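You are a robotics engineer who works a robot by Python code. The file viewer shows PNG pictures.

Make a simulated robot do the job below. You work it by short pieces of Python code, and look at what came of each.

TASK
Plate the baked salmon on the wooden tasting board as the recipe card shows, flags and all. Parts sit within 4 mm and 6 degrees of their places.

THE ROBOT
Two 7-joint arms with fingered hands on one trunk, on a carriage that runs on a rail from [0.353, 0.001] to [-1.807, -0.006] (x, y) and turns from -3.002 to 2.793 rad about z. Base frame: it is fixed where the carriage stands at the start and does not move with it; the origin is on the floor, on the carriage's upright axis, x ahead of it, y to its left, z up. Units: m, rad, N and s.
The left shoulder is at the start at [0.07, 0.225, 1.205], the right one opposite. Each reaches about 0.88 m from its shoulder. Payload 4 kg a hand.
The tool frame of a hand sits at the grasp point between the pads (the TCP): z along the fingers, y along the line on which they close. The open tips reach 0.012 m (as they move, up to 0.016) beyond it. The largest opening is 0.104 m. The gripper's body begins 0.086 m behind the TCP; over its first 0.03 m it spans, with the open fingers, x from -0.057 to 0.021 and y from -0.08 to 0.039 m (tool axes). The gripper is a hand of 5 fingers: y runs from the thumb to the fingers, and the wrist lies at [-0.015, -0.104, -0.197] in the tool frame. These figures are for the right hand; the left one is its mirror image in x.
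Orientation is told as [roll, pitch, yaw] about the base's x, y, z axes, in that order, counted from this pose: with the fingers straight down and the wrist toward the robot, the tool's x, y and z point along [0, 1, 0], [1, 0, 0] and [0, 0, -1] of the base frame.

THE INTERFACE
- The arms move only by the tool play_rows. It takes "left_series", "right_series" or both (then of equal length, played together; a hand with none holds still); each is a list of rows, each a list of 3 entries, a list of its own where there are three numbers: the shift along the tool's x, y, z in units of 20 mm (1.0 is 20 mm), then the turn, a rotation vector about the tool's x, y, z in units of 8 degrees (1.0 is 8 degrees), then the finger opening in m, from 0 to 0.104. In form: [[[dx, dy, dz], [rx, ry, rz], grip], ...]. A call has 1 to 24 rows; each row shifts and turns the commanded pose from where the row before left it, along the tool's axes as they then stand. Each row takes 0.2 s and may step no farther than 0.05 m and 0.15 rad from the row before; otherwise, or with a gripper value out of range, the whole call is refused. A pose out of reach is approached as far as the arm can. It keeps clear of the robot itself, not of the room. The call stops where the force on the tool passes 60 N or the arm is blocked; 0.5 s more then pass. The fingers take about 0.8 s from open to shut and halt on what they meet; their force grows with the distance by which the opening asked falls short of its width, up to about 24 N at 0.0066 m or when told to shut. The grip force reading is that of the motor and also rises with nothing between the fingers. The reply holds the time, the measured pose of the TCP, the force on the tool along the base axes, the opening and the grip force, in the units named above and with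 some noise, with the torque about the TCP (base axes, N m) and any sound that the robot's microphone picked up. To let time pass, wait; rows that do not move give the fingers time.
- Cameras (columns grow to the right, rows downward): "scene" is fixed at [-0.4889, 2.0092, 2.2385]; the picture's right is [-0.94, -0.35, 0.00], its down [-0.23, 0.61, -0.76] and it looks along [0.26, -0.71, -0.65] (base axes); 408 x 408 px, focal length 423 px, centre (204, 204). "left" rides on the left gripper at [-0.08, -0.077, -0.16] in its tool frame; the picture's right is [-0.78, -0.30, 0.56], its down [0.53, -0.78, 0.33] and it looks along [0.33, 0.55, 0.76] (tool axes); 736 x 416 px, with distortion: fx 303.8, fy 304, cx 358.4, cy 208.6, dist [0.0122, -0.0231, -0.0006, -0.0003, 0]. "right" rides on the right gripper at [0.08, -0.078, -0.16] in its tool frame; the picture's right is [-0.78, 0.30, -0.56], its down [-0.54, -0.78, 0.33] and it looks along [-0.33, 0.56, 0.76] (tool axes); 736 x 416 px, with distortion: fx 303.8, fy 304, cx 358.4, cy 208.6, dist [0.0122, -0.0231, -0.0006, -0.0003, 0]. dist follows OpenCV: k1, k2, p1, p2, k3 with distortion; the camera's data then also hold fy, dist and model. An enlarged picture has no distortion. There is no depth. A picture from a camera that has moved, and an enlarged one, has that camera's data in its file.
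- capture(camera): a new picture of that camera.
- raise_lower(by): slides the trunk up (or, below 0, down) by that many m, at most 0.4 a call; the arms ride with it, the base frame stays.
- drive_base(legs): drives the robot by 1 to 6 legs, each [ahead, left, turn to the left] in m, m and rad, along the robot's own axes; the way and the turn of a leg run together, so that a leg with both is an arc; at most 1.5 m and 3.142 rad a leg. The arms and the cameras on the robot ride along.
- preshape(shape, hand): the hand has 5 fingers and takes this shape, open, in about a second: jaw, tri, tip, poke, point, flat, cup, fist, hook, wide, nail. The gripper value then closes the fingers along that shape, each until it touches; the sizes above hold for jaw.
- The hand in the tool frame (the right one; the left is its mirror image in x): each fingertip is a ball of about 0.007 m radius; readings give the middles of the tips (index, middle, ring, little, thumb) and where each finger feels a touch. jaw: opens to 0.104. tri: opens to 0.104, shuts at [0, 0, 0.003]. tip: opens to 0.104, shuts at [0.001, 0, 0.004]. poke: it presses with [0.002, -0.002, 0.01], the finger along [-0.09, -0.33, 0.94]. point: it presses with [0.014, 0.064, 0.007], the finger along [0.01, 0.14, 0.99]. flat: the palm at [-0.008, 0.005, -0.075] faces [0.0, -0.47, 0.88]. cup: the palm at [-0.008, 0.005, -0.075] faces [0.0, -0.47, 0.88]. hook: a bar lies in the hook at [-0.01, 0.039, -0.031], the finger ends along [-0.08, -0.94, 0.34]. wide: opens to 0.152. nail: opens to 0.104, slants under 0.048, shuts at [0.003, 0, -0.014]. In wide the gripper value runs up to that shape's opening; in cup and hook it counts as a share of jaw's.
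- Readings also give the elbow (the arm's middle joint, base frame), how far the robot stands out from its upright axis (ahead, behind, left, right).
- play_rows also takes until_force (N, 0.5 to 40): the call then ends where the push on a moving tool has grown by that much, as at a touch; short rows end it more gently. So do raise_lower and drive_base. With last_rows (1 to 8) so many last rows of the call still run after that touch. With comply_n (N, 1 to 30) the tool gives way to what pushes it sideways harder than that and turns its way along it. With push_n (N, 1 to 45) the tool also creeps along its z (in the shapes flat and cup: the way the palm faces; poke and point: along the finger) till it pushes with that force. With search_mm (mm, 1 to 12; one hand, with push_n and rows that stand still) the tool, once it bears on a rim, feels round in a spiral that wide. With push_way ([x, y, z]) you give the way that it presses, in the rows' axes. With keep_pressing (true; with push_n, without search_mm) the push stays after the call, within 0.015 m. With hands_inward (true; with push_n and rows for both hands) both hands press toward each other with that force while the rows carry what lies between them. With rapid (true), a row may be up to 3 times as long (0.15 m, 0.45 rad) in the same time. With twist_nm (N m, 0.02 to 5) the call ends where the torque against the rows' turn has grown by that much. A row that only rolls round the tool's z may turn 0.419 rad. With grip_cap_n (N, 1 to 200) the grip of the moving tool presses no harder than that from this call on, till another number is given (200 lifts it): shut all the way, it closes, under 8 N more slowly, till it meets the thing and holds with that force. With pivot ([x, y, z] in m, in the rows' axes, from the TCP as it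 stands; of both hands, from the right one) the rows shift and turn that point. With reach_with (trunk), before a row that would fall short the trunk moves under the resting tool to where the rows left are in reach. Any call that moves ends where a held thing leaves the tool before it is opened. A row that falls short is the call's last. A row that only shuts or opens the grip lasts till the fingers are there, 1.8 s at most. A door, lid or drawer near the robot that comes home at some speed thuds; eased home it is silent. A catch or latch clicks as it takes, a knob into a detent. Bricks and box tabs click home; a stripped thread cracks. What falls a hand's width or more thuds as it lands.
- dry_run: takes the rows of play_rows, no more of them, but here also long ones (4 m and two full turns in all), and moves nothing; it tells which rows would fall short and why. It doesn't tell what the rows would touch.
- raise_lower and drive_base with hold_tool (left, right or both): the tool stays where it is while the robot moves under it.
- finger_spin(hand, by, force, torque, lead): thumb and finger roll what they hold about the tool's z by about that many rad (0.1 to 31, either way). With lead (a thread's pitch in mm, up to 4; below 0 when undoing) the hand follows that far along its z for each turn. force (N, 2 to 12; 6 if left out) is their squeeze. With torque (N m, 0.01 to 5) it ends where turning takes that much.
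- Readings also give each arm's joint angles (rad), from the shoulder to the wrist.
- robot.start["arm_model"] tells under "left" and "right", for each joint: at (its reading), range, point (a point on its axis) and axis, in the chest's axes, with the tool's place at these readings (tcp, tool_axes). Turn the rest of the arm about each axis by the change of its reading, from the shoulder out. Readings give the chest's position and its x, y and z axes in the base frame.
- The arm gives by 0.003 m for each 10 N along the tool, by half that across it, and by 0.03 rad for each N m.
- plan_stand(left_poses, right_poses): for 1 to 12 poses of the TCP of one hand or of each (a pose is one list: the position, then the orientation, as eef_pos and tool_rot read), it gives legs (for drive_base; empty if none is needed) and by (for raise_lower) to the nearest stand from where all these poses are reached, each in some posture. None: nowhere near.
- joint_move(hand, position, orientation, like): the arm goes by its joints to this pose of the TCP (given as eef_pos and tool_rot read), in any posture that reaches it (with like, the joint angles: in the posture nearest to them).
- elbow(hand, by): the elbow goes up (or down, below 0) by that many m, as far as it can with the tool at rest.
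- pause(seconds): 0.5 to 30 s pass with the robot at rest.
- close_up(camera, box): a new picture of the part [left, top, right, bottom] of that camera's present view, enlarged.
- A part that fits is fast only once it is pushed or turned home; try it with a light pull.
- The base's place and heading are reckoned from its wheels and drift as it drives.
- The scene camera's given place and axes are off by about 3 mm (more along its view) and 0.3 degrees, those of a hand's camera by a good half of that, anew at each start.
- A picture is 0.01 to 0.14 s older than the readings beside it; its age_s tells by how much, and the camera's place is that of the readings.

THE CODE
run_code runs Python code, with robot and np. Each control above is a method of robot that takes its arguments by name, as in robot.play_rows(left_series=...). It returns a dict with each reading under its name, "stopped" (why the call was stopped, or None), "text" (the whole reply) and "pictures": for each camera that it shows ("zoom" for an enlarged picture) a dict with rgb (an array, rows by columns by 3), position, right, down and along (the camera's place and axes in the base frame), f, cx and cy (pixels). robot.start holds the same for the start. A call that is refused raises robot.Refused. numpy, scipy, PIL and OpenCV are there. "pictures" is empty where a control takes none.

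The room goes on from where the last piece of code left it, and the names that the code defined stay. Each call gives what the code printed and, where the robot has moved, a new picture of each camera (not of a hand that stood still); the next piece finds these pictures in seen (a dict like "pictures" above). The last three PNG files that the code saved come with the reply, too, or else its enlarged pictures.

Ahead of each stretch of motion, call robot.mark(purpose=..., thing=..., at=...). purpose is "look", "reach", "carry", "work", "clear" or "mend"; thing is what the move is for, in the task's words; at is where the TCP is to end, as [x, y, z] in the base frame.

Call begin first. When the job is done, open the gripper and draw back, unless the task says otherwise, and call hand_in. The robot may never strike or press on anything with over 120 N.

Request:
begin()

```text
The code runs in /workdir/runs/start0.
time: 0.0
left_eef_pos: [0.5514, 0.2241, 1.1257]
left_tool_rot: [0.001, 0.0, 0.002]
left_force: [-0.2, 0.2, 0.3]
left_moment: [-0.02, 0.01, 0.01]
left_gripper_width: 0.1038
left_grip_force: 0.1
left_shape: jaw
left_fingertips: [[-0.0063, 0.0575, 0.0029], [0.0111, 0.059, 0.004], [0.0285, 0.0601, -0.0001], [0.043, 0.0568, -0.0199], [-0.0003, -0.0589, 0.002]]
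left_joint angles: [1.07, 0.62, -0.48, 1.981, 0.808, -1.99, 0.684]
left_elbow: [0.3271, 0.4155, 1.0844]
right_eef_pos: [0.5189, -0.3475, 1.1797]
right_tool_rot: [0.0, 0.0, 0.0]
right_force: [0.1, -0.1, 0.4]
right_moment: [-0.05, 0.01, 0.0]
right_gripper_width: 0.1036
right_grip_force: 0.1
right_shape: jaw
right_fingertips: [[0.0059, 0.0588, 0.003], [-0.0108, 0.0586, 0.0044], [-0.0278, 0.0592, -0.0001], [-0.0431, 0.057, -0.0185], [-0.0004, -0.0593, 0.0024]]
right_joint angles: [-0.215, 2.136, 0.408, 1.93, 1.766, -0.965, 0.648]
right_elbow: [0.1289, -0.5065, 1.3876]
trunk travel left (down, up): [-0.7, 0.24]
robot x, y, heading: [-0.0028, 0.0025, 0.001]
stands out: [0.627, 2.027, 0.494, 0.588]
chest position: [-0.0002, 0.0012, 1.2046]
chest axes: [[1.0, 0.0, 0.0], [0.0, 1.0, 0.0], [0.0, 0.0, 1.0]]
at 0 s; pictures: scene, right, left
```

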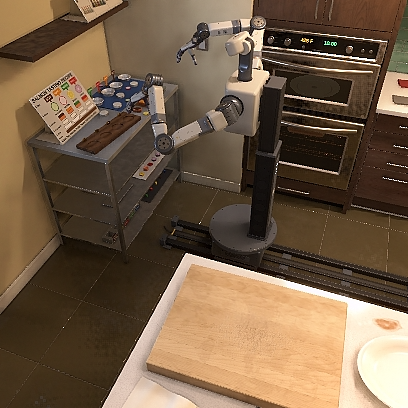

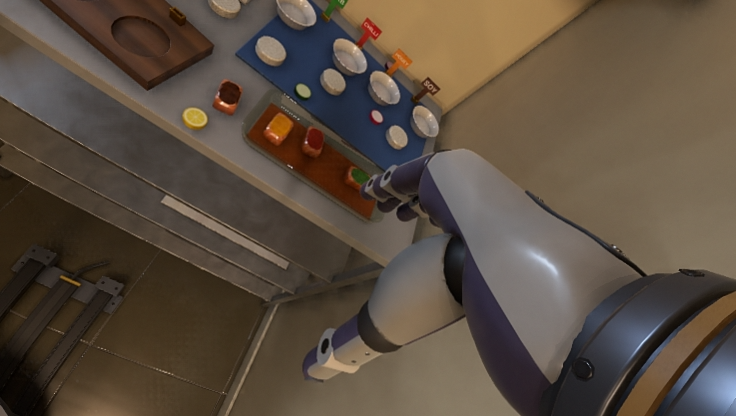

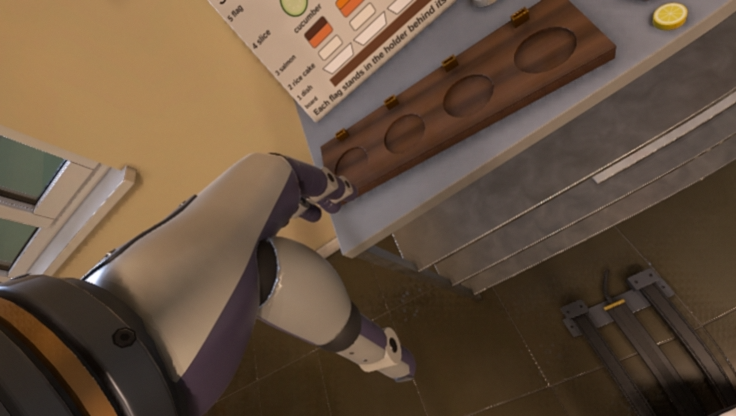

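```python
import numpy as np
from PIL import Image
print(robot.start.keys())
print(robot.start['arm_model'])
for k,v in robot.start['pictures'].items():
    print(k,{a:(b if a!='rgb' else b.shape) for a,b in v.items()})
r=robot.close_up(camera='scene',box=[25,65,105,145])
print(r['text'])
r=robot.close_up(camera='scene',box=[70,55,170,155])
r=robot.close_up(camera='left',box=[200,0,460,140])
```

```text
dict_keys(['stopped', 'text', 'time', 'left_eef_pos', 'left_tool_rot', 'left_force', 'left_moment', 'left_gripper_width', 'left_grip_force', 'left_shape', 'left_fingertips', 'left_joint angles', 'left_elbow', 'right_eef_pos', 'right_tool_rot', 'right_force', 'right_moment', 'right_gripper_width', 'right_grip_force', 'right_shape', 'right_fingertips', 'right_joint angles', 'right_elbow', 'trunk travel left (down, up)', 'robot x, y, heading', 'stands out', 'chest position', 'chest axes', 'pictures', 'arm_model'])
{'left': {'at': [1.07024, 0.62029, -0.48014, 1.98182, 0.80791, -1.99037, 0.68434], 'range': [[-1.15192, 2.96706], [-0.40143, 2.56563], [-2.56563, 2.56563], [0.03491, 2.51327], [-2.86234, 2.86234], [-2.00713, 2.00713], [-3.00197, 3.00197]], 'point': [[0.07, 0.155, 0.0], [0.07, 0.225, 0.0], [0.1428, 0.2843, -0.0398], [0.3259, 0.4151, -0.1198], [0.3771, 0.3637, -0.0448], [0.447, 0.2382, 0.1186], [0.48, 0.2382, 0.0747]], 'axis': [[0.0, -1.0, 0.0], [0.4799, 0.0, 0.8773], [-0.7139, -0.5813, 0.3905], [0.2307, -0.7217, -0.6527], [-0.3209, 0.5768, -0.7512], [-0.5046, -0.7754, -0.3798], [-0.6012, -0.0001, 0.7991]], 'slides': [False, False, False, False, False, False, False], 'tcp': [0.5513, 0.2232, -0.0787], 'tool_axes': [[-0.0007, 1.0, -0.0003], [1.0, 0.0007, -0.0008], [-0.0008, -0.0003, -1.0]]}, 'right': {'at': [-0.2138, 2.13628, 0.40841, 1.93033, 1.76662, -0.96569, 0.64682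], 'range': [[-1.15192, 2.96706], [-0.40143, 2.56563], [-2.56563, 2.56563], [0.03491, 2.51327], [-2.86234, 2.86234], [-2.00713, 2.00713], [-3.00197, 3.00197]], 'point': [[0.07, -0.155, 0.0], [0.07, -0.225, 0.0], [0.0816, -0.3111, 0.0534], [0.128, -0.5078, 0.1807], [0.2256, -0.4713, 0.1853], [0.4141, -0.3633, 0.1723], [0.4472, -0.3633, 0.1283]], 'axis': [[0.0, -1.0, 0.0], [-0.9772, 0.0, 0.2122], [0.1137, -0.8444, 0.5236], [-0.2237, 0.4917, 0.8415], [0.8661, 0.4963, -0.0598], [0.482, -0.7975, 0.3628], [0.6015, 0.0002, -0.7988]], 'slides': [False, False, False, False, False, False, False], 'tcp': [0.5184, -0.3483, -0.025], 'tool_axes': [[-0.0008, 1.0, -0.0003], [1.0, 0.0008, -0.0003], [-0.0003, -0.0003, -1.0]]}}
scene {'position': array([-0.4889,  2.0092,  2.2385]), 'right': array([-0.937 , -0.3492,  0.    ]), 'down': array([-0.2283,  0.6126, -0.7567]), 'along': array([ 0.2643, -0.7091, -0.6537]), 'f': 422.9, 'cx': 204.0, 'cy': 204.0, 'age_s': 0.025, 'rgb': (408, 408, 3)}
right {'position': array([ 0.4411, -0.2673,  1.34  ]), 'right': array([ 0.296 , -0.7754,  0.5578]), 'down': array([-0.7761, -0.5357, -0.3328]), 'along': array([ 0.5569, -0.3344, -0.7602]), 'f': 303.8, 'cx': 358.4, 'cy': 208.6, 'fy': 304.0, 'dist': array([ 0.0122, -0.0231, -0.0006, -0.0003,  0.    ]), 'model': 'radial', 'age_s': 0.042, 'rgb': (416, 736, 3)}
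left {'position': array([0.4753, 0.1429, 1.2876]), 'right': array([-0.2942, -0.7772, -0.5562]), 'down': array([-0.7779,  0.5328, -0.3332]), 'along': array([ 0.5553,  0.3347, -0.7613]), 'f': 303.8, 'cx': 358.4, 'cy': 208.6, 'fy': 304.0, 'dist': array([ 0.0122, -0.0231, -0.0006, -0.0003,  0.    ]), 'model': 'radial', 'age_s': 0.042, 'rgb': (416, 736, 3)}
5.10 times; it has an f, cx and cy of its own
at 0 s; pictures: 002_zoom.png, 003_zoom.png, 004_zoom.png
```

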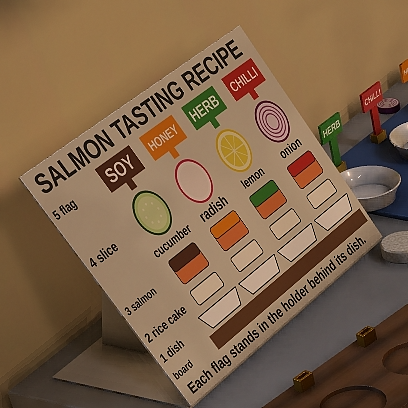

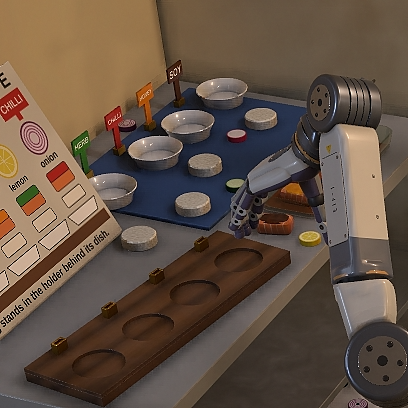

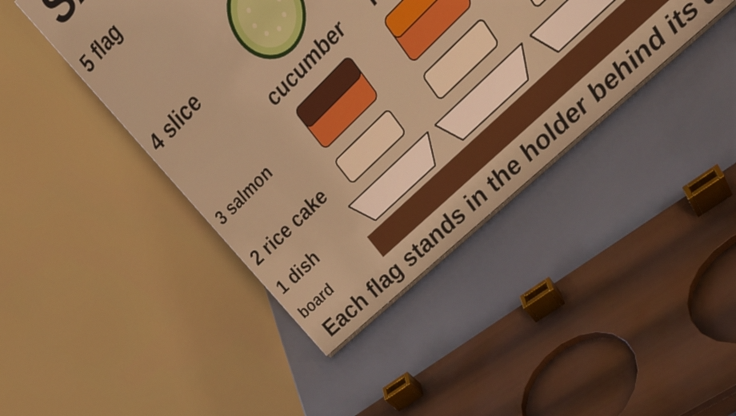

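```python
r=robot.close_up(camera='right',box=[200,0,460,147]); Image.fromarray(r['pictures']['zoom']['rgb']).save('a.png')
r=robot.close_up(camera='right',box=[170,70,430,230]); Image.fromarray(r['pictures']['zoom']['rgb']).save('b.png')
r=robot.close_up(camera='scene',box=[80,65,148,133]); Image.fromarray(r['pictures']['zoom']['rgb']).resize((1020,1020),Image.LANCZOS).save('c.png')
print({a:(b if a!='rgb' else b.shape) for a,b in r['pictures']['zoom'].items()})
```

```text
{'position': array([-0.4889,  2.0092,  2.2385]), 'right': array([-0.937 , -0.3492,  0.    ]), 'down': array([-0.2283,  0.6126, -0.7567]), 'along': array([ 0.2643, -0.7091, -0.6537]), 'f': 2537.7, 'cx': 744.0, 'cy': 834.0, 'age_s': 0.025, 'rgb': (408, 408, 3)}
at 0 s; pictures: a.png, b.png, c.png
```

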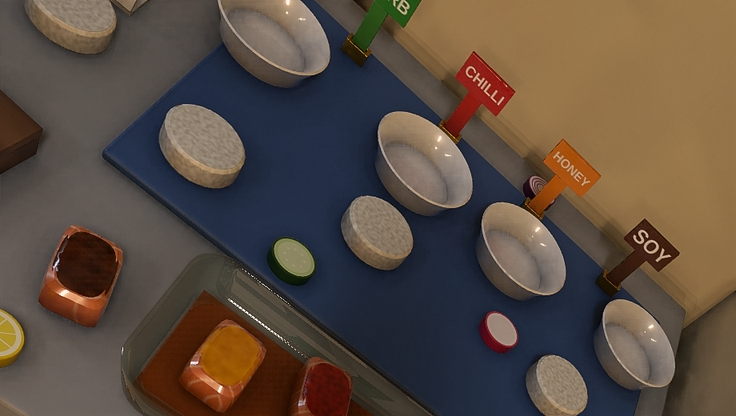

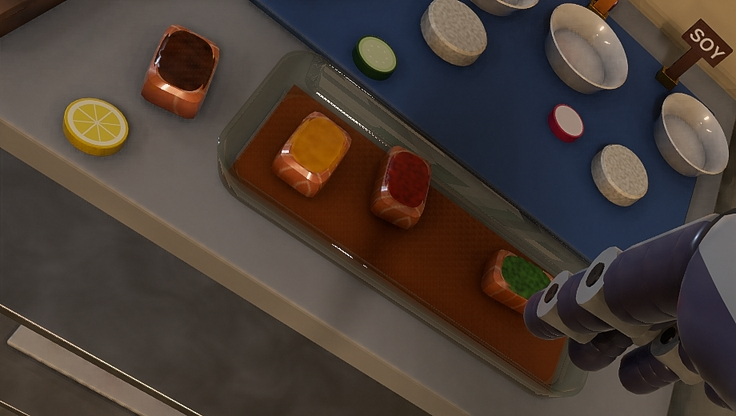

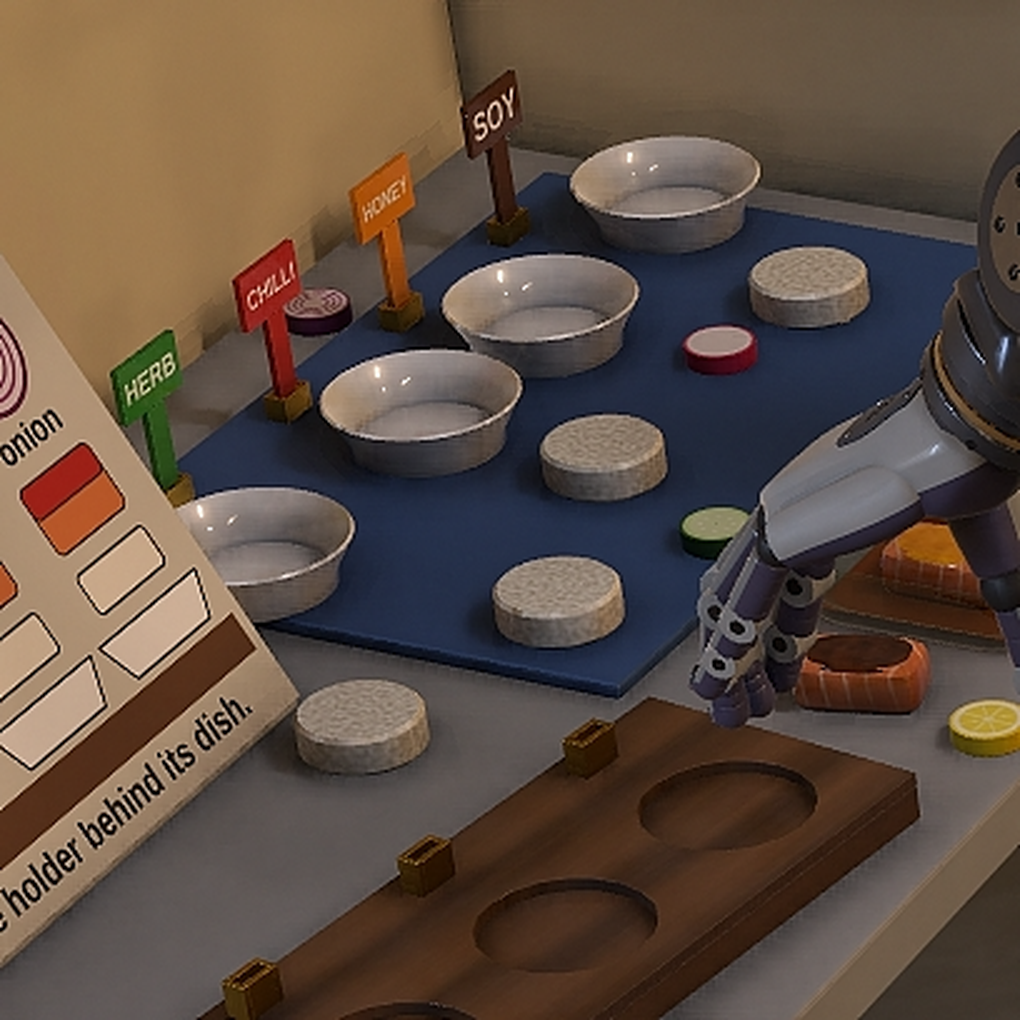

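```python
import cv2, pickle
from scipy.spatial.transform import Rotation as Rot
from scipy.optimize import least_squares
np.set_printoptions(precision=4,suppress=True,linewidth=150)
def ray(p,u,v):
    fy=p.get('fy',p['f'])
    if 'dist' in p and p['dist'] is not None:
        K=np.array([[p['f'],0,p['cx']],[0,fy,p['cy']],[0,0,1.]])
        x,y=cv2.undistortPoints(np.array([[[u,v]]],float),K,np.array(p['dist']))[0,0]
    else:
        x,y=(u-p['cx'])/p['f'],(v-p['cy'])/fy
    d=x*p['right']+y*p['down']+p['along']
    return np.array(p['position']),d/np.linalg.norm(d)
def onz(p,u,v,z):
    o,d=ray(p,u,v); return o+d*(z-o[2])/d[2]
def proj(p,X):
    X=np.asarray(X,float); q=X-p['position']
    x=q@p['right']/(q@p['along']); y=q@p['down']/(q@p['along'])
    if 'dist' in p and p['dist'] is not None:
        k1,k2,p1,p2,k3=p['dist']; r2=x*x+y*y; k=1+k1*r2+k2*r2*r2
        x,y=x*k+2*p1*x*y+p2*(r2+2*x*x), y*k+p1*(r2+2*y*y)+2*p2*x*y
    return np.stack([p['f']*x+p['cx'],p.get('fy',p['f'])*y+p['cy']],-1)
def tri(*obs):
    A=np.zeros((3,3));b=np.zeros(3);rs=[]
    for p,u,v in obs:
        o,d=ray(p,u,v);M=np.eye(3)-np.outer(d,d);A+=M;b+=M@o;rs.append((o,M))
    X=np.linalg.solve(A,b)
    return X,[round(float(np.linalg.norm(M@(X-o)))*1000,1) for o,M in rs]
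Z={}
def zoom(cam,box,name=None,scale=1):
    p=robot.close_up(camera=cam,box=[float(b) for b in box])['pictures']['zoom']
    if name:
        Z[name]=p
        im=Image.fromarray(p['rgb'])
        if scale!=1: im=im.resize((int(im.width*scale),int(im.height*scale)),Image.LANCZOS)
        im.save(name+'.png')
    return p
def ortho(p,z,x0,x1,y0,y1,res=0.0005):
    xs=np.arange(x1,x0,-res); ys=np.arange(y1,y0,-res)
    Y,X=np.meshgrid(ys,xs)
    P=np.stack([X,Y,np.full_like(X,z)],-1)
    uv=proj(p,P.reshape(-1,3)).reshape(X.shape+(2,)).astype(np.float32)
    return cv2.remap(p['rgb'],uv[...,0]-0.5,uv[...,1]-0.5,cv2.INTER_CUBIC)
S0=robot.start['pictures']
zoom('right',[110,0,270,135],'R1'); zoom('left',[540,0,700,90],'L1'); zoom('scene',[68,100,136,168],'S1',2)
for k in Z: print(k,{a:(b if a!='rgb' else b.shape) for a,b in Z[k].items()})
```

```text
R1 {'position': array([ 0.4411, -0.2673,  1.34  ]), 'right': array([ 0.296 , -0.7754,  0.5578]), 'down': array([-0.7761, -0.5357, -0.3328]), 'along': array([ 0.5569, -0.3344, -0.7602]), 'f': 913.5, 'cx': 880.1, 'cy': 636.4, 'age_s': 0.042, 'rgb': (416, 736, 3)}
L1 {'position': array([0.4753, 0.1429, 1.2876]), 'right': array([-0.2942, -0.7772, -0.5562]), 'down': array([-0.7779,  0.5328, -0.3332]), 'along': array([ 0.5553,  0.3347, -0.7613]), 'f': 1206.6, 'cx': -720.8, 'cy': 886.1, 'age_s': 0.042, 'rgb': (416, 736, 3)}
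S1 {'position': array([-0.4889,  2.0092,  2.2385]), 'right': array([-0.937 , -0.3492,  0.    ]), 'down': array([-0.2283,  0.6126, -0.7567]), 'along': array([ 0.2643, -0.7091, -0.6537]), 'f': 2537.7, 'cx': 816.0, 'cy': 624.0, 'age_s': 0.025, 'rgb': (408, 408, 3)}
at 0 s; pictures: R1.png, L1.png, S1.png
```

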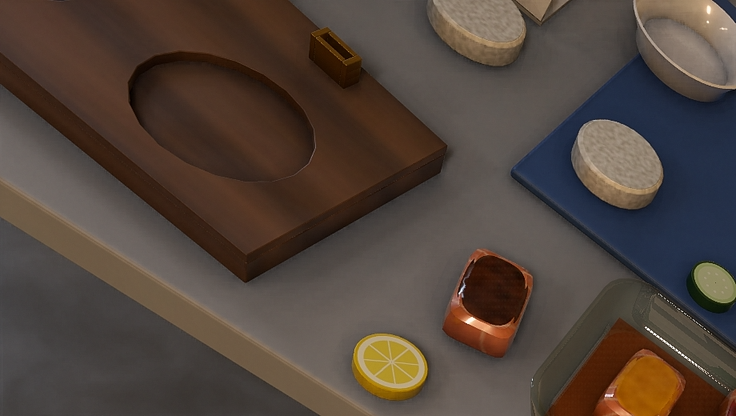

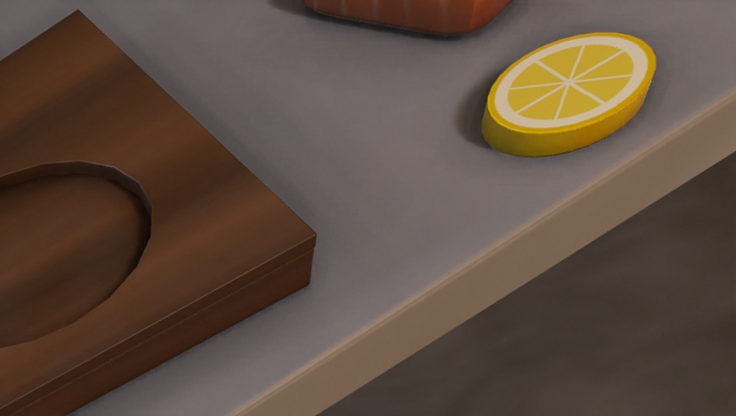

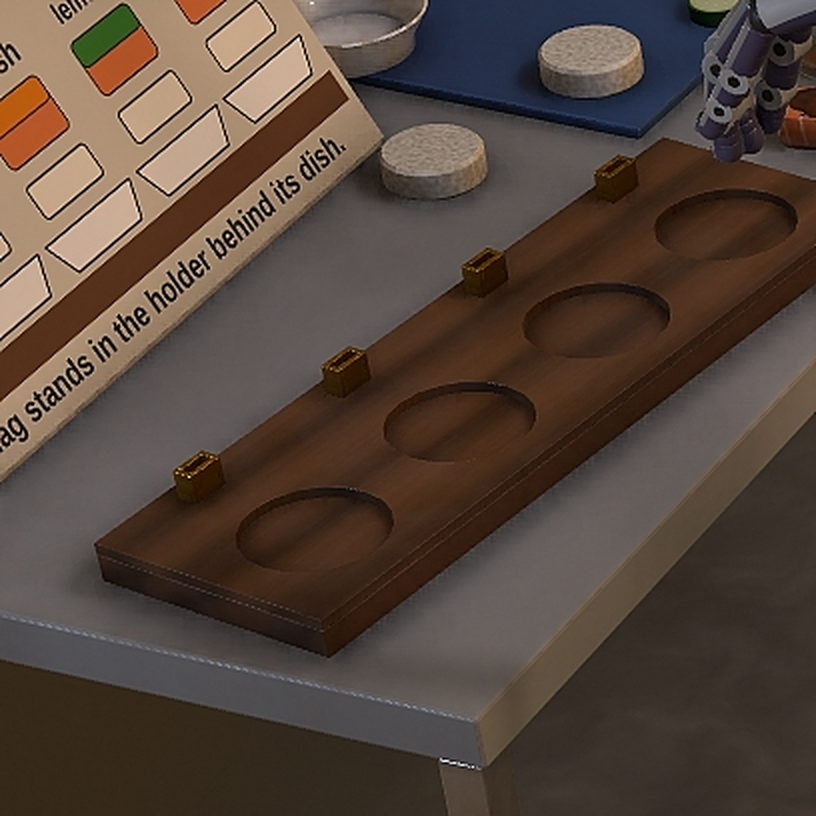

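```python
R1,L1,S1=Z['R1'],Z['L1'],Z['S1']
print('lemon',tri((R1,389,361),(L1,571,82)))
print('corner top',tri((R1,246,254),(L1,316,234)))
print('corner bot',tri((R1,246,282),(L1,310,285)))
print('far top',tri((R1,447,147),(L1,79,10)), tri((R1,447,147),(L1,79,10),(S1,333,69)))
print('mat corner',tri((R1,511,173),(S1,639/2,132/2)))
zoom('left',[300,100,420,220],'L2');zoom('left',[400,0,600,130],'L3');zoom('right',[230,0,400,110],'R2')
```

```text
lemon (array([ 0.7376, -0.1533,  0.8925]), [1.6, 1.6])
corner top (array([ 0.7355, -0.0817,  0.9038]), [1.5, 1.5])
corner bot (array([ 0.7358, -0.082 ,  0.8822]), [1.1, 1.1])
far top (array([ 0.8727, -0.1017,  0.9036]), [1.8, 1.8]) (array([ 0.8598, -0.1024,  0.9116]), [3.7, 8.4, 8.4])
mat corner (array([ 0.888 , -0.1317,  0.8957]), [3.6, 3.6])
at 0 s; pictures: L2.png, L3.png, R2.png
```

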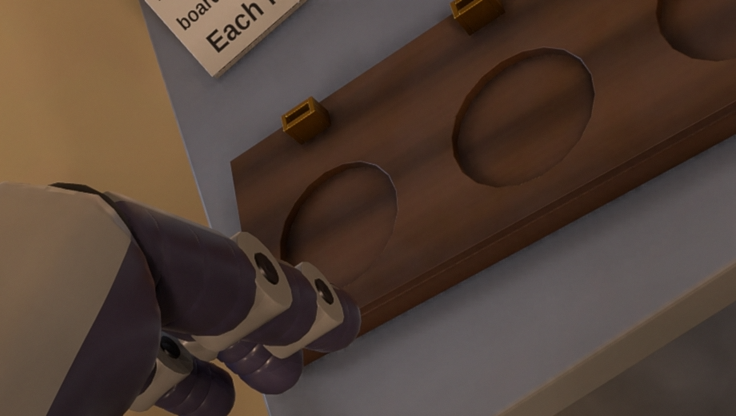

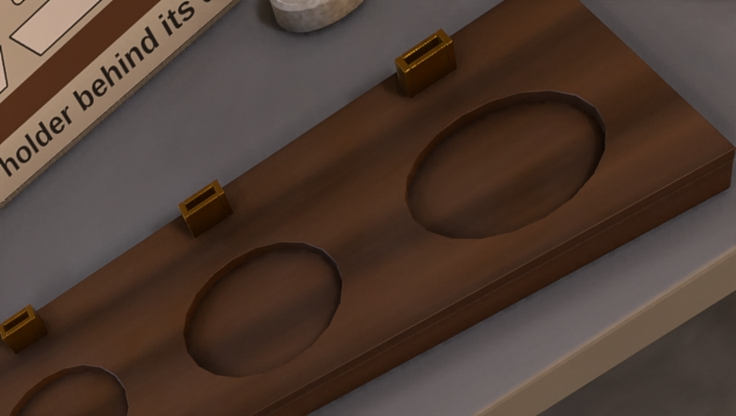

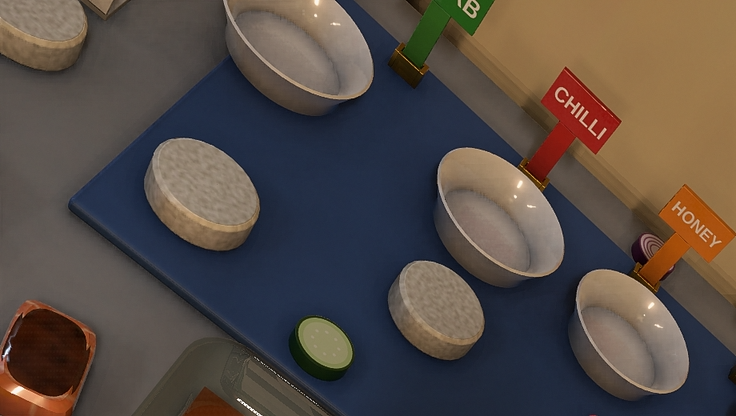

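```python
def grid(img,x0,x1,y0,y1,res,step=0.05):
    img=img.copy()
    for x in np.arange(np.ceil(x0/step)*step,x1,step):
        r=int(round((x1-x)/res)); cv2.line(img,(0,r),(img.shape[1],r),(0,255,255),1); cv2.putText(img,'%.2f'%x,(0,r-2),0,0.4,(0,255,255),1)
    for y in np.arange(np.ceil(y0/step)*step,y1,step):
        c=int(round((y1-y)/res)); cv2.line(img,(c,0),(c,img.shape[0]),(0,255,255),1); cv2.putText(img,'%.2f'%y,(c+2,12),0,0.4,(0,255,255),1)
    return img
def bright(img,g=0.7): return (255*(img/255.)**g).astype(np.uint8)
pr=zoom('right',[150,0,480,230]); pl=zoom('left',[280,0,720,230]); ps=zoom('scene',[60,60,175,175])
a=(0.65,1.25,-0.75,0.0)
Image.fromarray(grid(bright(ortho(pr,0.895,*a,res=0.0007)),*a,0.0007)).save('a.png')
a=(0.65,1.1,-0.25,0.5)
Image.fromarray(grid(bright(ortho(pl,0.904,*a,res=0.0007)),*a,0.0007)).save('b.png')
a=(0.65,1.25,-0.75,0.5)
Image.fromarray(grid(bright(ortho(ps,0.895,*a,res=0.001)),*a,0.001)).save('c.png')
```

```text
at 0 s; pictures: a.png, b.png, c.png
```

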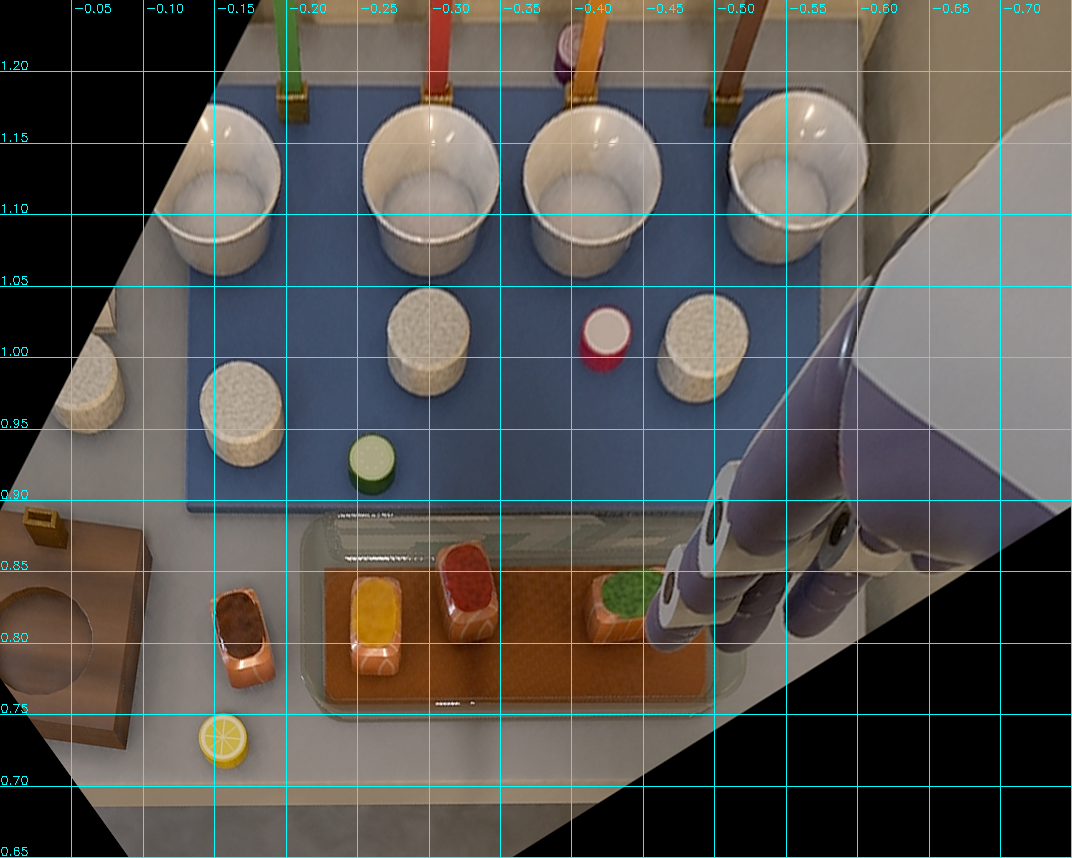

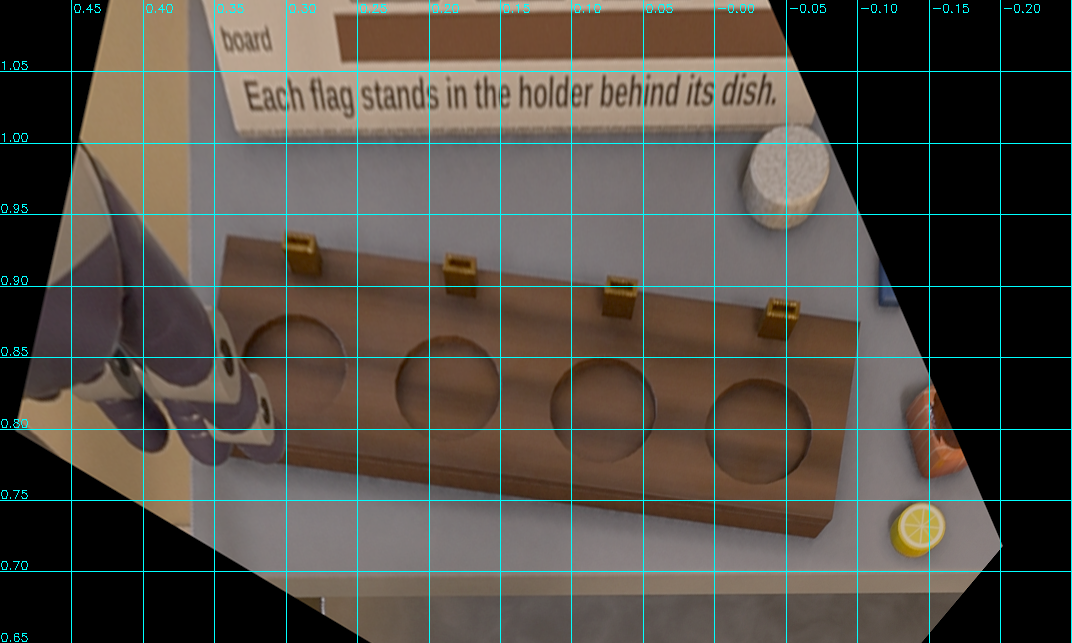

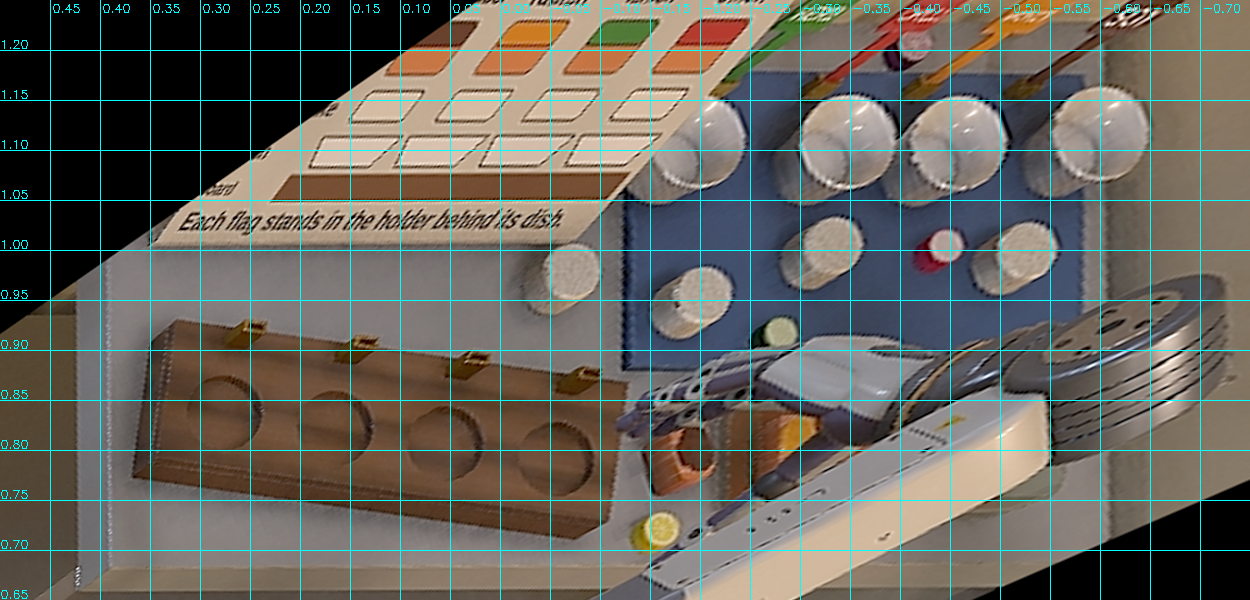

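```python
zoom('scene',[0,0,204,204],'S2',2.5)
zoom('right',[330,20,470,150],'R3',1.5)
zoom('scene',[25,65,105,145],'S3',2.5)
```

```text
at 0 s; pictures: S2.png, R3.png, S3.png
```

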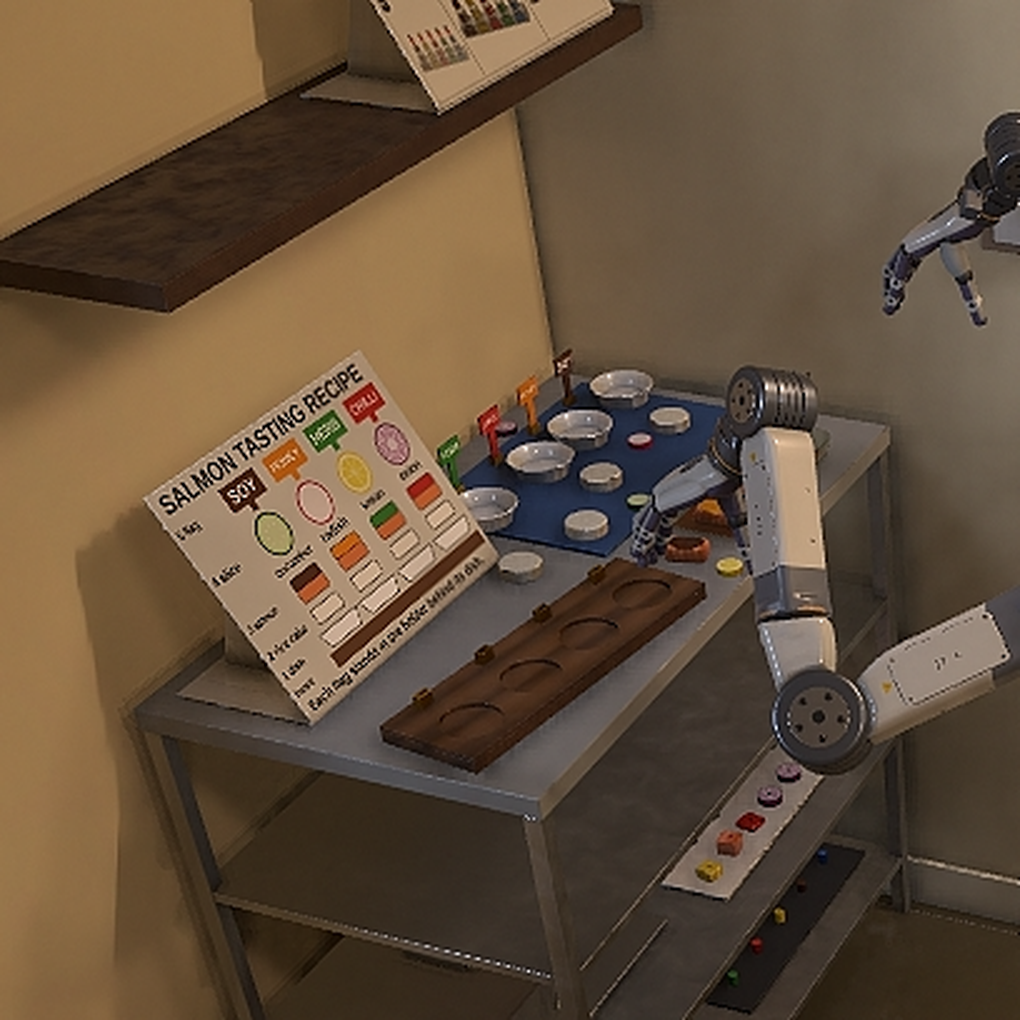

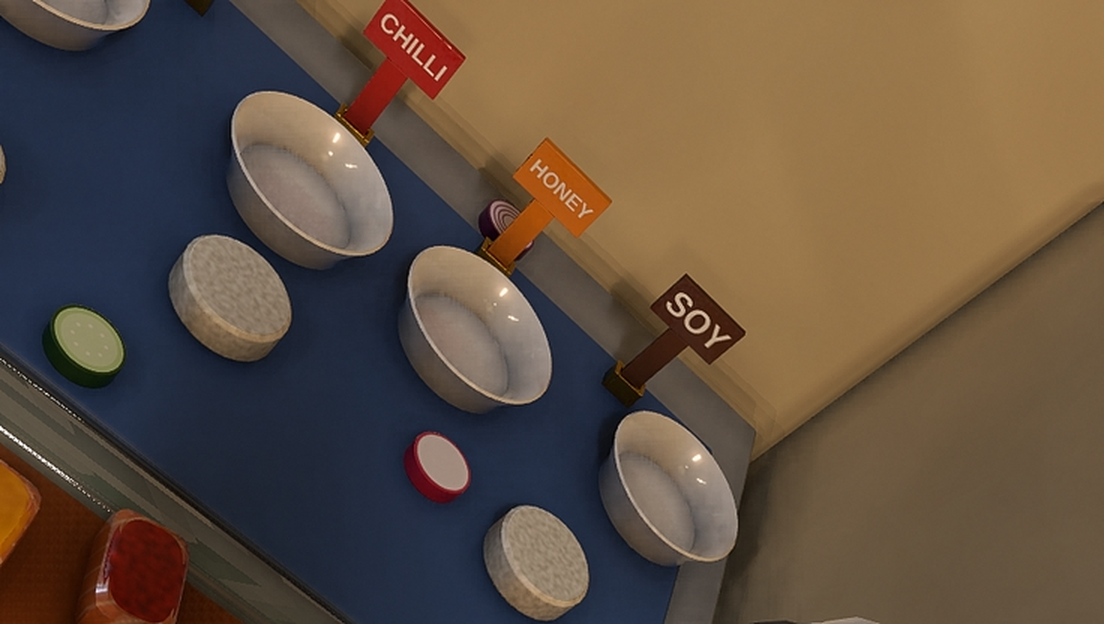

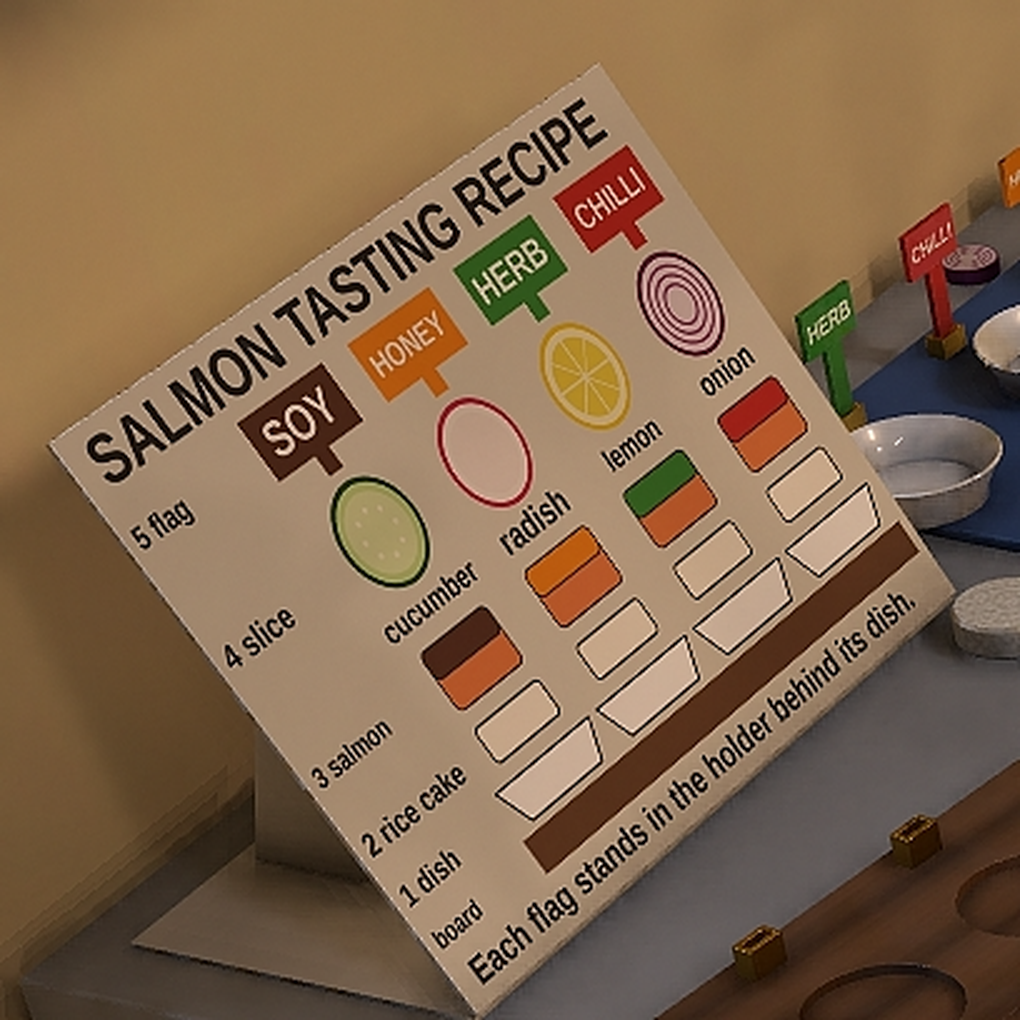

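```python
Sc=zoom('scene',[80,65,148,133]); Z['Sc']=Sc; R3=Z['R3']; S2=Z['S2']; S3=Z['S3'];L2=Z['L2'];L3=Z['L3'];R2=Z['R2']
def s(p,u,v,k): return (p,u/k,v/k)
pts={
'lemon':[(R1,389,361),(L1,571,82),s(Sc,987,719,2.5)],
'bnr_t':[(R1,246,254),(L1,316,234),s(Sc,916,773,2.5)],
'bnr_b':[(R1,246,282),(L1,310,285),s(Sc,919,815,2.5)],
'bfr_t':[(R1,447,147),(L1,79,10),s(Sc,651,697,2.5)],
'bfl_t':[(L2,231,162),s(S1,95,547,2)],
'mat':[(R1,511,173),s(Sc,618,690,2.5)],
'soyTL':[s(R3,686,274,1.5),s(Sc,465,110,2.5)],
'soyTR':[s(R3,746,333,1.5),s(Sc,514,70,2.5)],
'soyBR':[s(R3,709,365,1.5),s(Sc,522,122,2.5)],
'honTL':[s(R3,546,138,1.5),s(Sc,353,192,2.5)],
'honTR':[s(R3,612,203,1.5),s(Sc,406,152,2.5)],
'honBR':[s(R3,579,237,1.5),s(Sc,414,207,2.5)],
'chiTR':[s(R3,466,59,1.5),s(Sc,291,238,2.5)],
'chiBR':[s(R3,433,99,1.5),s(Sc,299,293,2.5)],
'radish':[s(R3,442,462,1.5),s(Sc,720,339,2.5)],
'cuc':[s(R3,87,339,1.5),s(Sc,718,523,2.5)],
'rice3':[s(R3,237,290,1.5),s(Sc,602,442,2.5)],
'rice4':[s(R3,544,556,1.5),s(Sc,809,272,2.5)],
'cartBR':[s(R3,755,431,1.5),s(Sc,466,143,2.5)],
'cardBL':[(L2,215,77),s(S3,479,1017,2.5)],
}
def adj(p,x):
    q=dict(p); Rr=Rot.from_rotvec(x[3:6]).as_matrix()
    q['position']=p['position']+x[:3]
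    for k in('right','down','along'): q[k]=Rr@p[k]
    return q
def camid(p):
    return 0 if p['position'][2]>2 else (1 if p['position'][1]<0 else 2)
def res(x):
    out=[]
    for k,obs in pts.items():
        ob=[(adj(p,x[6*camid(p):6*camid(p)+6]),u,v) for p,u,v in obs]
        X,_=tri(*ob)
        for p,u,v in ob:
            o,d=ray(p,u,v); e=(X-o)-d*(d@(X-o)); out+=list(e/0.001)
    sig=np.array([.004]*3+[.0052]*3+([.002]*3+[.003]*3)*2)
    return np.r_[out,x/sig]
sol=least_squares(res,np.zeros(18),x_scale=0.001,loss='soft_l1'); X0=sol.x; print(X0.reshape(3,6))
def A0(p): return adj(p,X0[6*camid(p):6*camid(p)+6])
for k,obs in pts.items(): print(k,*tri(*[(A0(p),u,v) for p,u,v in obs]))
def onplane(p,u,v,ax,val):
    o,d=ray(p,u,v); return o+d*(val-o[ax])/d[ax]
# wall corner line
for uv in [(760,457),(1100,202)]:
    o,d=ray(A0(R3),uv[0]/1.5,uv[1]/1.5); print(o,d/np.hypot(d[0],d[1]))
for uv in [(448,0),(462,95)]:
    o,d=ray(A0(Sc),uv[0]/2.5,uv[1]/2.5); print(o,d/np.hypot(d[0],d[1]))
o1,d1=ray(A0(R3),760/1.5,457/1.5);o2,d2=ray(A0(Sc),455/2.5,47/2.5)
t=np.linalg.solve(np.c_[d1[:2],-d2[:2]],(o2-o1)[:2]); W=o1+t[0]*d1; print('wall corner',W)
print('onion',onz(A0(Sc),318/2.5,301/2.5,0.892))
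print('shelf back', onplane(A0(S2),0,238/2.5,0,W[0]),onplane(A0(S2),345/2.5,63/2.5,0,W[0]))
zs=onplane(A0(S2),345/2.5,63/2.5,0,W[0])[2]
print('shelf front',onz(A0(S2),165/2.5,287/2.5,zs),onz(A0(S2),640/2.5,7/2.5,zs))
cb=onz(A0(S3),479/2.5,1017/2.5,0.885);print('card bl',cb,'br',onz(A0(S3),953/2.5,595/2.5,0.885),'tl',onplane(A0(S3),48/2.5,443/2.5,1,cb[1]))
zoom('scene',[60,0,128,30],'a',2);zoom('scene',[125,135,185,205],'b',2)
```

```text
[[ 0.0013  0.0011 -0.0001  0.0026 -0.004   0.0033]
 [ 0.0006  0.0005  0.0006  0.0008 -0.0008  0.0013]
 [-0.001  -0.0008 -0.0006 -0.0003  0.0012 -0.0008]]
lemon [ 0.7358 -0.1527  0.8945] [0.1, 0.3, 0.2]
bnr_t [ 0.733  -0.0815  0.9063] [0.4, 0.4, 0.7]
bnr_b [ 0.7334 -0.0818  0.8854] [0.3, 0.5, 0.3]
bfr_t [ 0.8698 -0.1013  0.9061] [0.1, 0.3, 0.2]
bfl_t [0.9366 0.3411 0.9008] [0.3, 0.3]
mat [ 0.9021 -0.1271  0.8896] [0.6, 0.6]
soyTL [ 1.1682 -0.4776  0.9707] [0.7, 0.7]
soyTR [ 1.1669 -0.5228  0.9718] [0.1, 0.1]
soyBR [ 1.1672 -0.5235  0.9451] [0.1, 0.1]
honTL [ 1.1705 -0.3789  0.9702] [0.0, 0.0]
honTR [ 1.1689 -0.4246  0.9708] [0.1, 0.1]
honBR [ 1.17   -0.4251  0.9441] [0.9, 0.9]
chiTR [ 1.1714 -0.3256  0.9703] [0.1, 0.1]
chiBR [ 1.1721 -0.3252  0.9435] [0.1, 0.1]
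radish [ 1.0078 -0.4191  0.9053] [0.2, 0.2]
cuc [ 0.9221 -0.2575  0.9035] [0.1, 0.1]
rice3 [ 1.0015 -0.2969  0.9103] [0.7, 0.7]
rice4 [ 0.9935 -0.4834  0.9129] [0.3, 0.3]
cartBR [ 1.2573 -0.6083  0.8854] [0.2, 0.2]
cardBL [1.0317 0.3408 0.8845] [0.3, 0.3]
[ 0.4417 -0.2668  1.3406] [ 0.9157 -0.4018 -0.5229]
[ 0.4417 -0.2668  1.3406] [ 0.9166 -0.3998 -0.2654]
[-0.4876  2.0103  2.2384] [ 0.554  -0.8325 -0.4063]
[-0.4876  2.0103  2.2384] [ 0.5541 -0.8324 -0.4219]
wall corner [ 1.2695 -0.6299  0.8679]
onion [ 1.2248 -0.4135  0.892 ]
shelf back [1.2695 0.3429 1.4246] [ 1.2695 -0.2735  1.424 ]
shelf front [1.027  0.3905 1.424 ] [ 1.0384 -0.6079  1.424 ]
card bl [1.0315 0.3412 0.885 ] br [ 1.0355 -0.0786  0.885 ] tl [1.1842 0.3412 1.1453]
at 0 s; pictures: a.png, b.png
```

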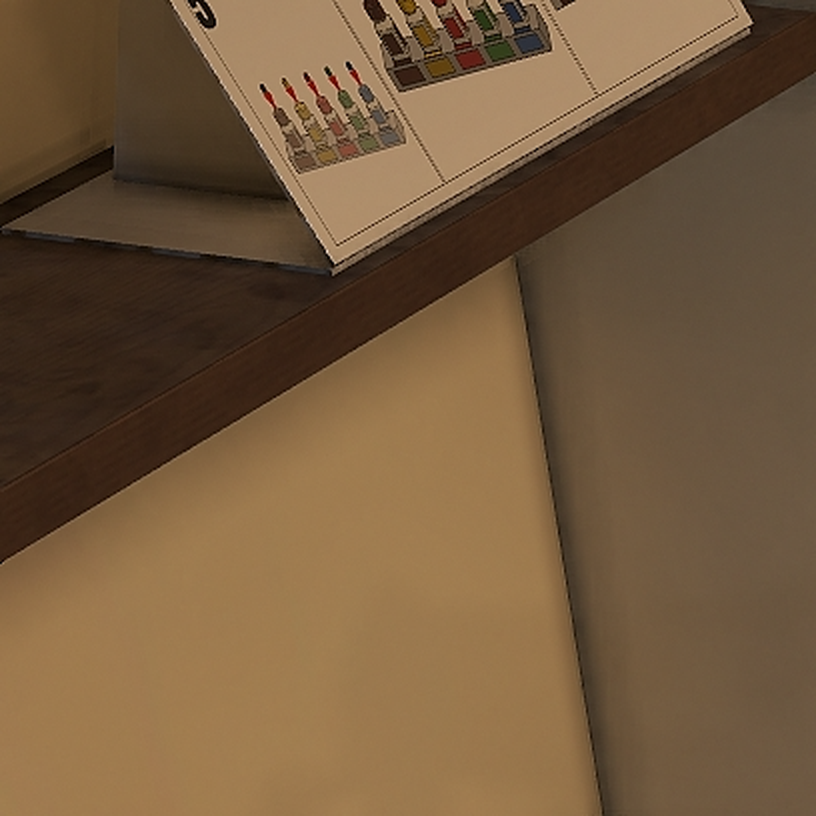

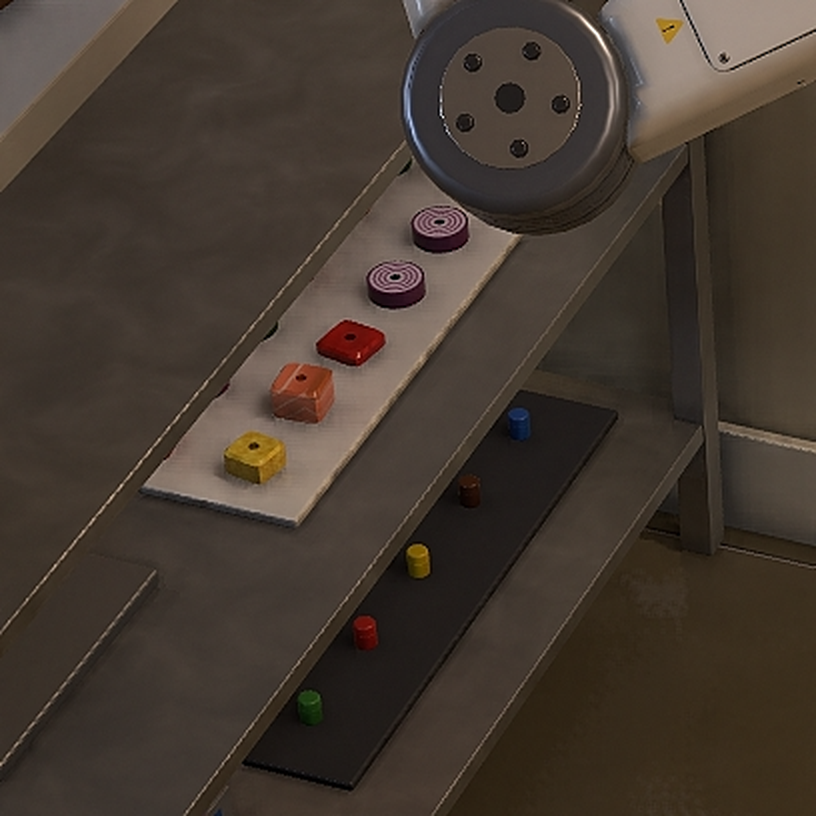

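```python
from scipy.ndimage import map_coordinates, gaussian_filter
def circ(c,r,n=90,a0=0,a1=2*np.pi,nrm=None):
    t=np.linspace(a0,a1,n,endpoint=False)
    P=np.stack([r*np.cos(t),r*np.sin(t),0*t],-1)
    if nrm is not None:
        nrm=np.asarray(nrm,float)/np.linalg.norm(nrm); ax=np.cross([0,0,1],nrm); 
        P=Rot.from_rotvec(ax/ (np.linalg.norm(ax)+1e-12)*np.arccos(nrm[2])).apply(P)
    return P+np.asarray(c)
def draw(p,curves,name,scale=2,g=0.8,crop=None,closed=True):
    img=cv2.resize(bright(p['rgb'],g),None,fx=scale,fy=scale,interpolation=cv2.INTER_CUBIC)
    cols=[(0,255,0),(255,0,255),(0,255,255),(255,60,60)]
    for i,C in enumerate(curves):
        uv=proj(p,C)*scale-0.5
        for q in uv: 
            if np.all(np.abs(q)<1e4): cv2.circle(img,(int(round(q[0]*16)),int(round(q[1]*16))),14,cols[i%4],-1,cv2.LINE_AA,4)
    if crop: img=img[crop[1]:crop[3],crop[0]:crop[2]]
    if name: Image.fromarray(img).save(name+'.png')
    return img
def zoom_at(cam,X,rad,ref=None,name=None,scale=1):
    ref=ref or robot.capture(camera=cam)['pictures'][cam]
    P=np.array([np.array(X)+rad*np.array(d) for d in[(1,0,0),(-1,0,0),(0,1,0),(0,-1,0),(0,0,.6),(0,0,-.6),(.7,.7,0),(-.7,.7,0),(.7,-.7,0),(-.7,-.7,0)]])
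    uv=proj(ref,P); H,W=ref['rgb'].shape[:2]
    lo=np.clip(uv.min(0),0,[W-8,H-8]); hi=np.clip(uv.max(0),lo+8,[W,H])
    return zoom(cam,[lo[0],lo[1],hi[0],hi[1]],name,scale)
def fit_pts(obs,model,x0):
    # obs: list of (pic, curve index, [(u,v),...]); model(x)-> list of dense 3D curves
    def res(x):
        C=model(x); out=[]
        for p,i,uv in obs:
            q=proj(p,C[i]); a=q[:-1]; b=q[1:]
            for w in np.array(uv,float):
                t=np.clip(((w-a)*(b-a)).sum(1)/(((b-a)**2).sum(1)+1e-12),0,1); e=a+t[:,None]*(b-a)-w
                j=np.argmin((e**2).sum(1)); n=b[j]-a[j]; out.append((e[j,0]*n[1]-e[j,1]*n[0])/np.linalg.norm(n))
        return np.array(out)
    s_=least_squares(res,x0,x_scale=0.001,diff_step=None); return s_.x,np.sqrt(np.mean(s_.fun**2))
pd=zoom_at('right',[1.10,-0.30,0.905],0.06,name='D2',scale=2)
pd=zoom_at('right',[0.955,-0.165,0.9],0.05,name='RB',scale=2)
pd=zoom_at('right',[0.80,-0.17,0.895],0.05,name='SS',scale=2)
print('floor line',onz(A0(S0['scene']),182,181,0),onz(A0(S0['scene']),240,193,0),'counter corner',onz(A0(S0['scene']),187,254,0.9))
```

```text
floor line [ 0.7182 -0.6239  0.    ] [ 0.2012 -0.6412  0.    ] counter corner [0.0163 0.8949 0.9   ]
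at 0 s; pictures: D2.png, RB.png, SS.png
```

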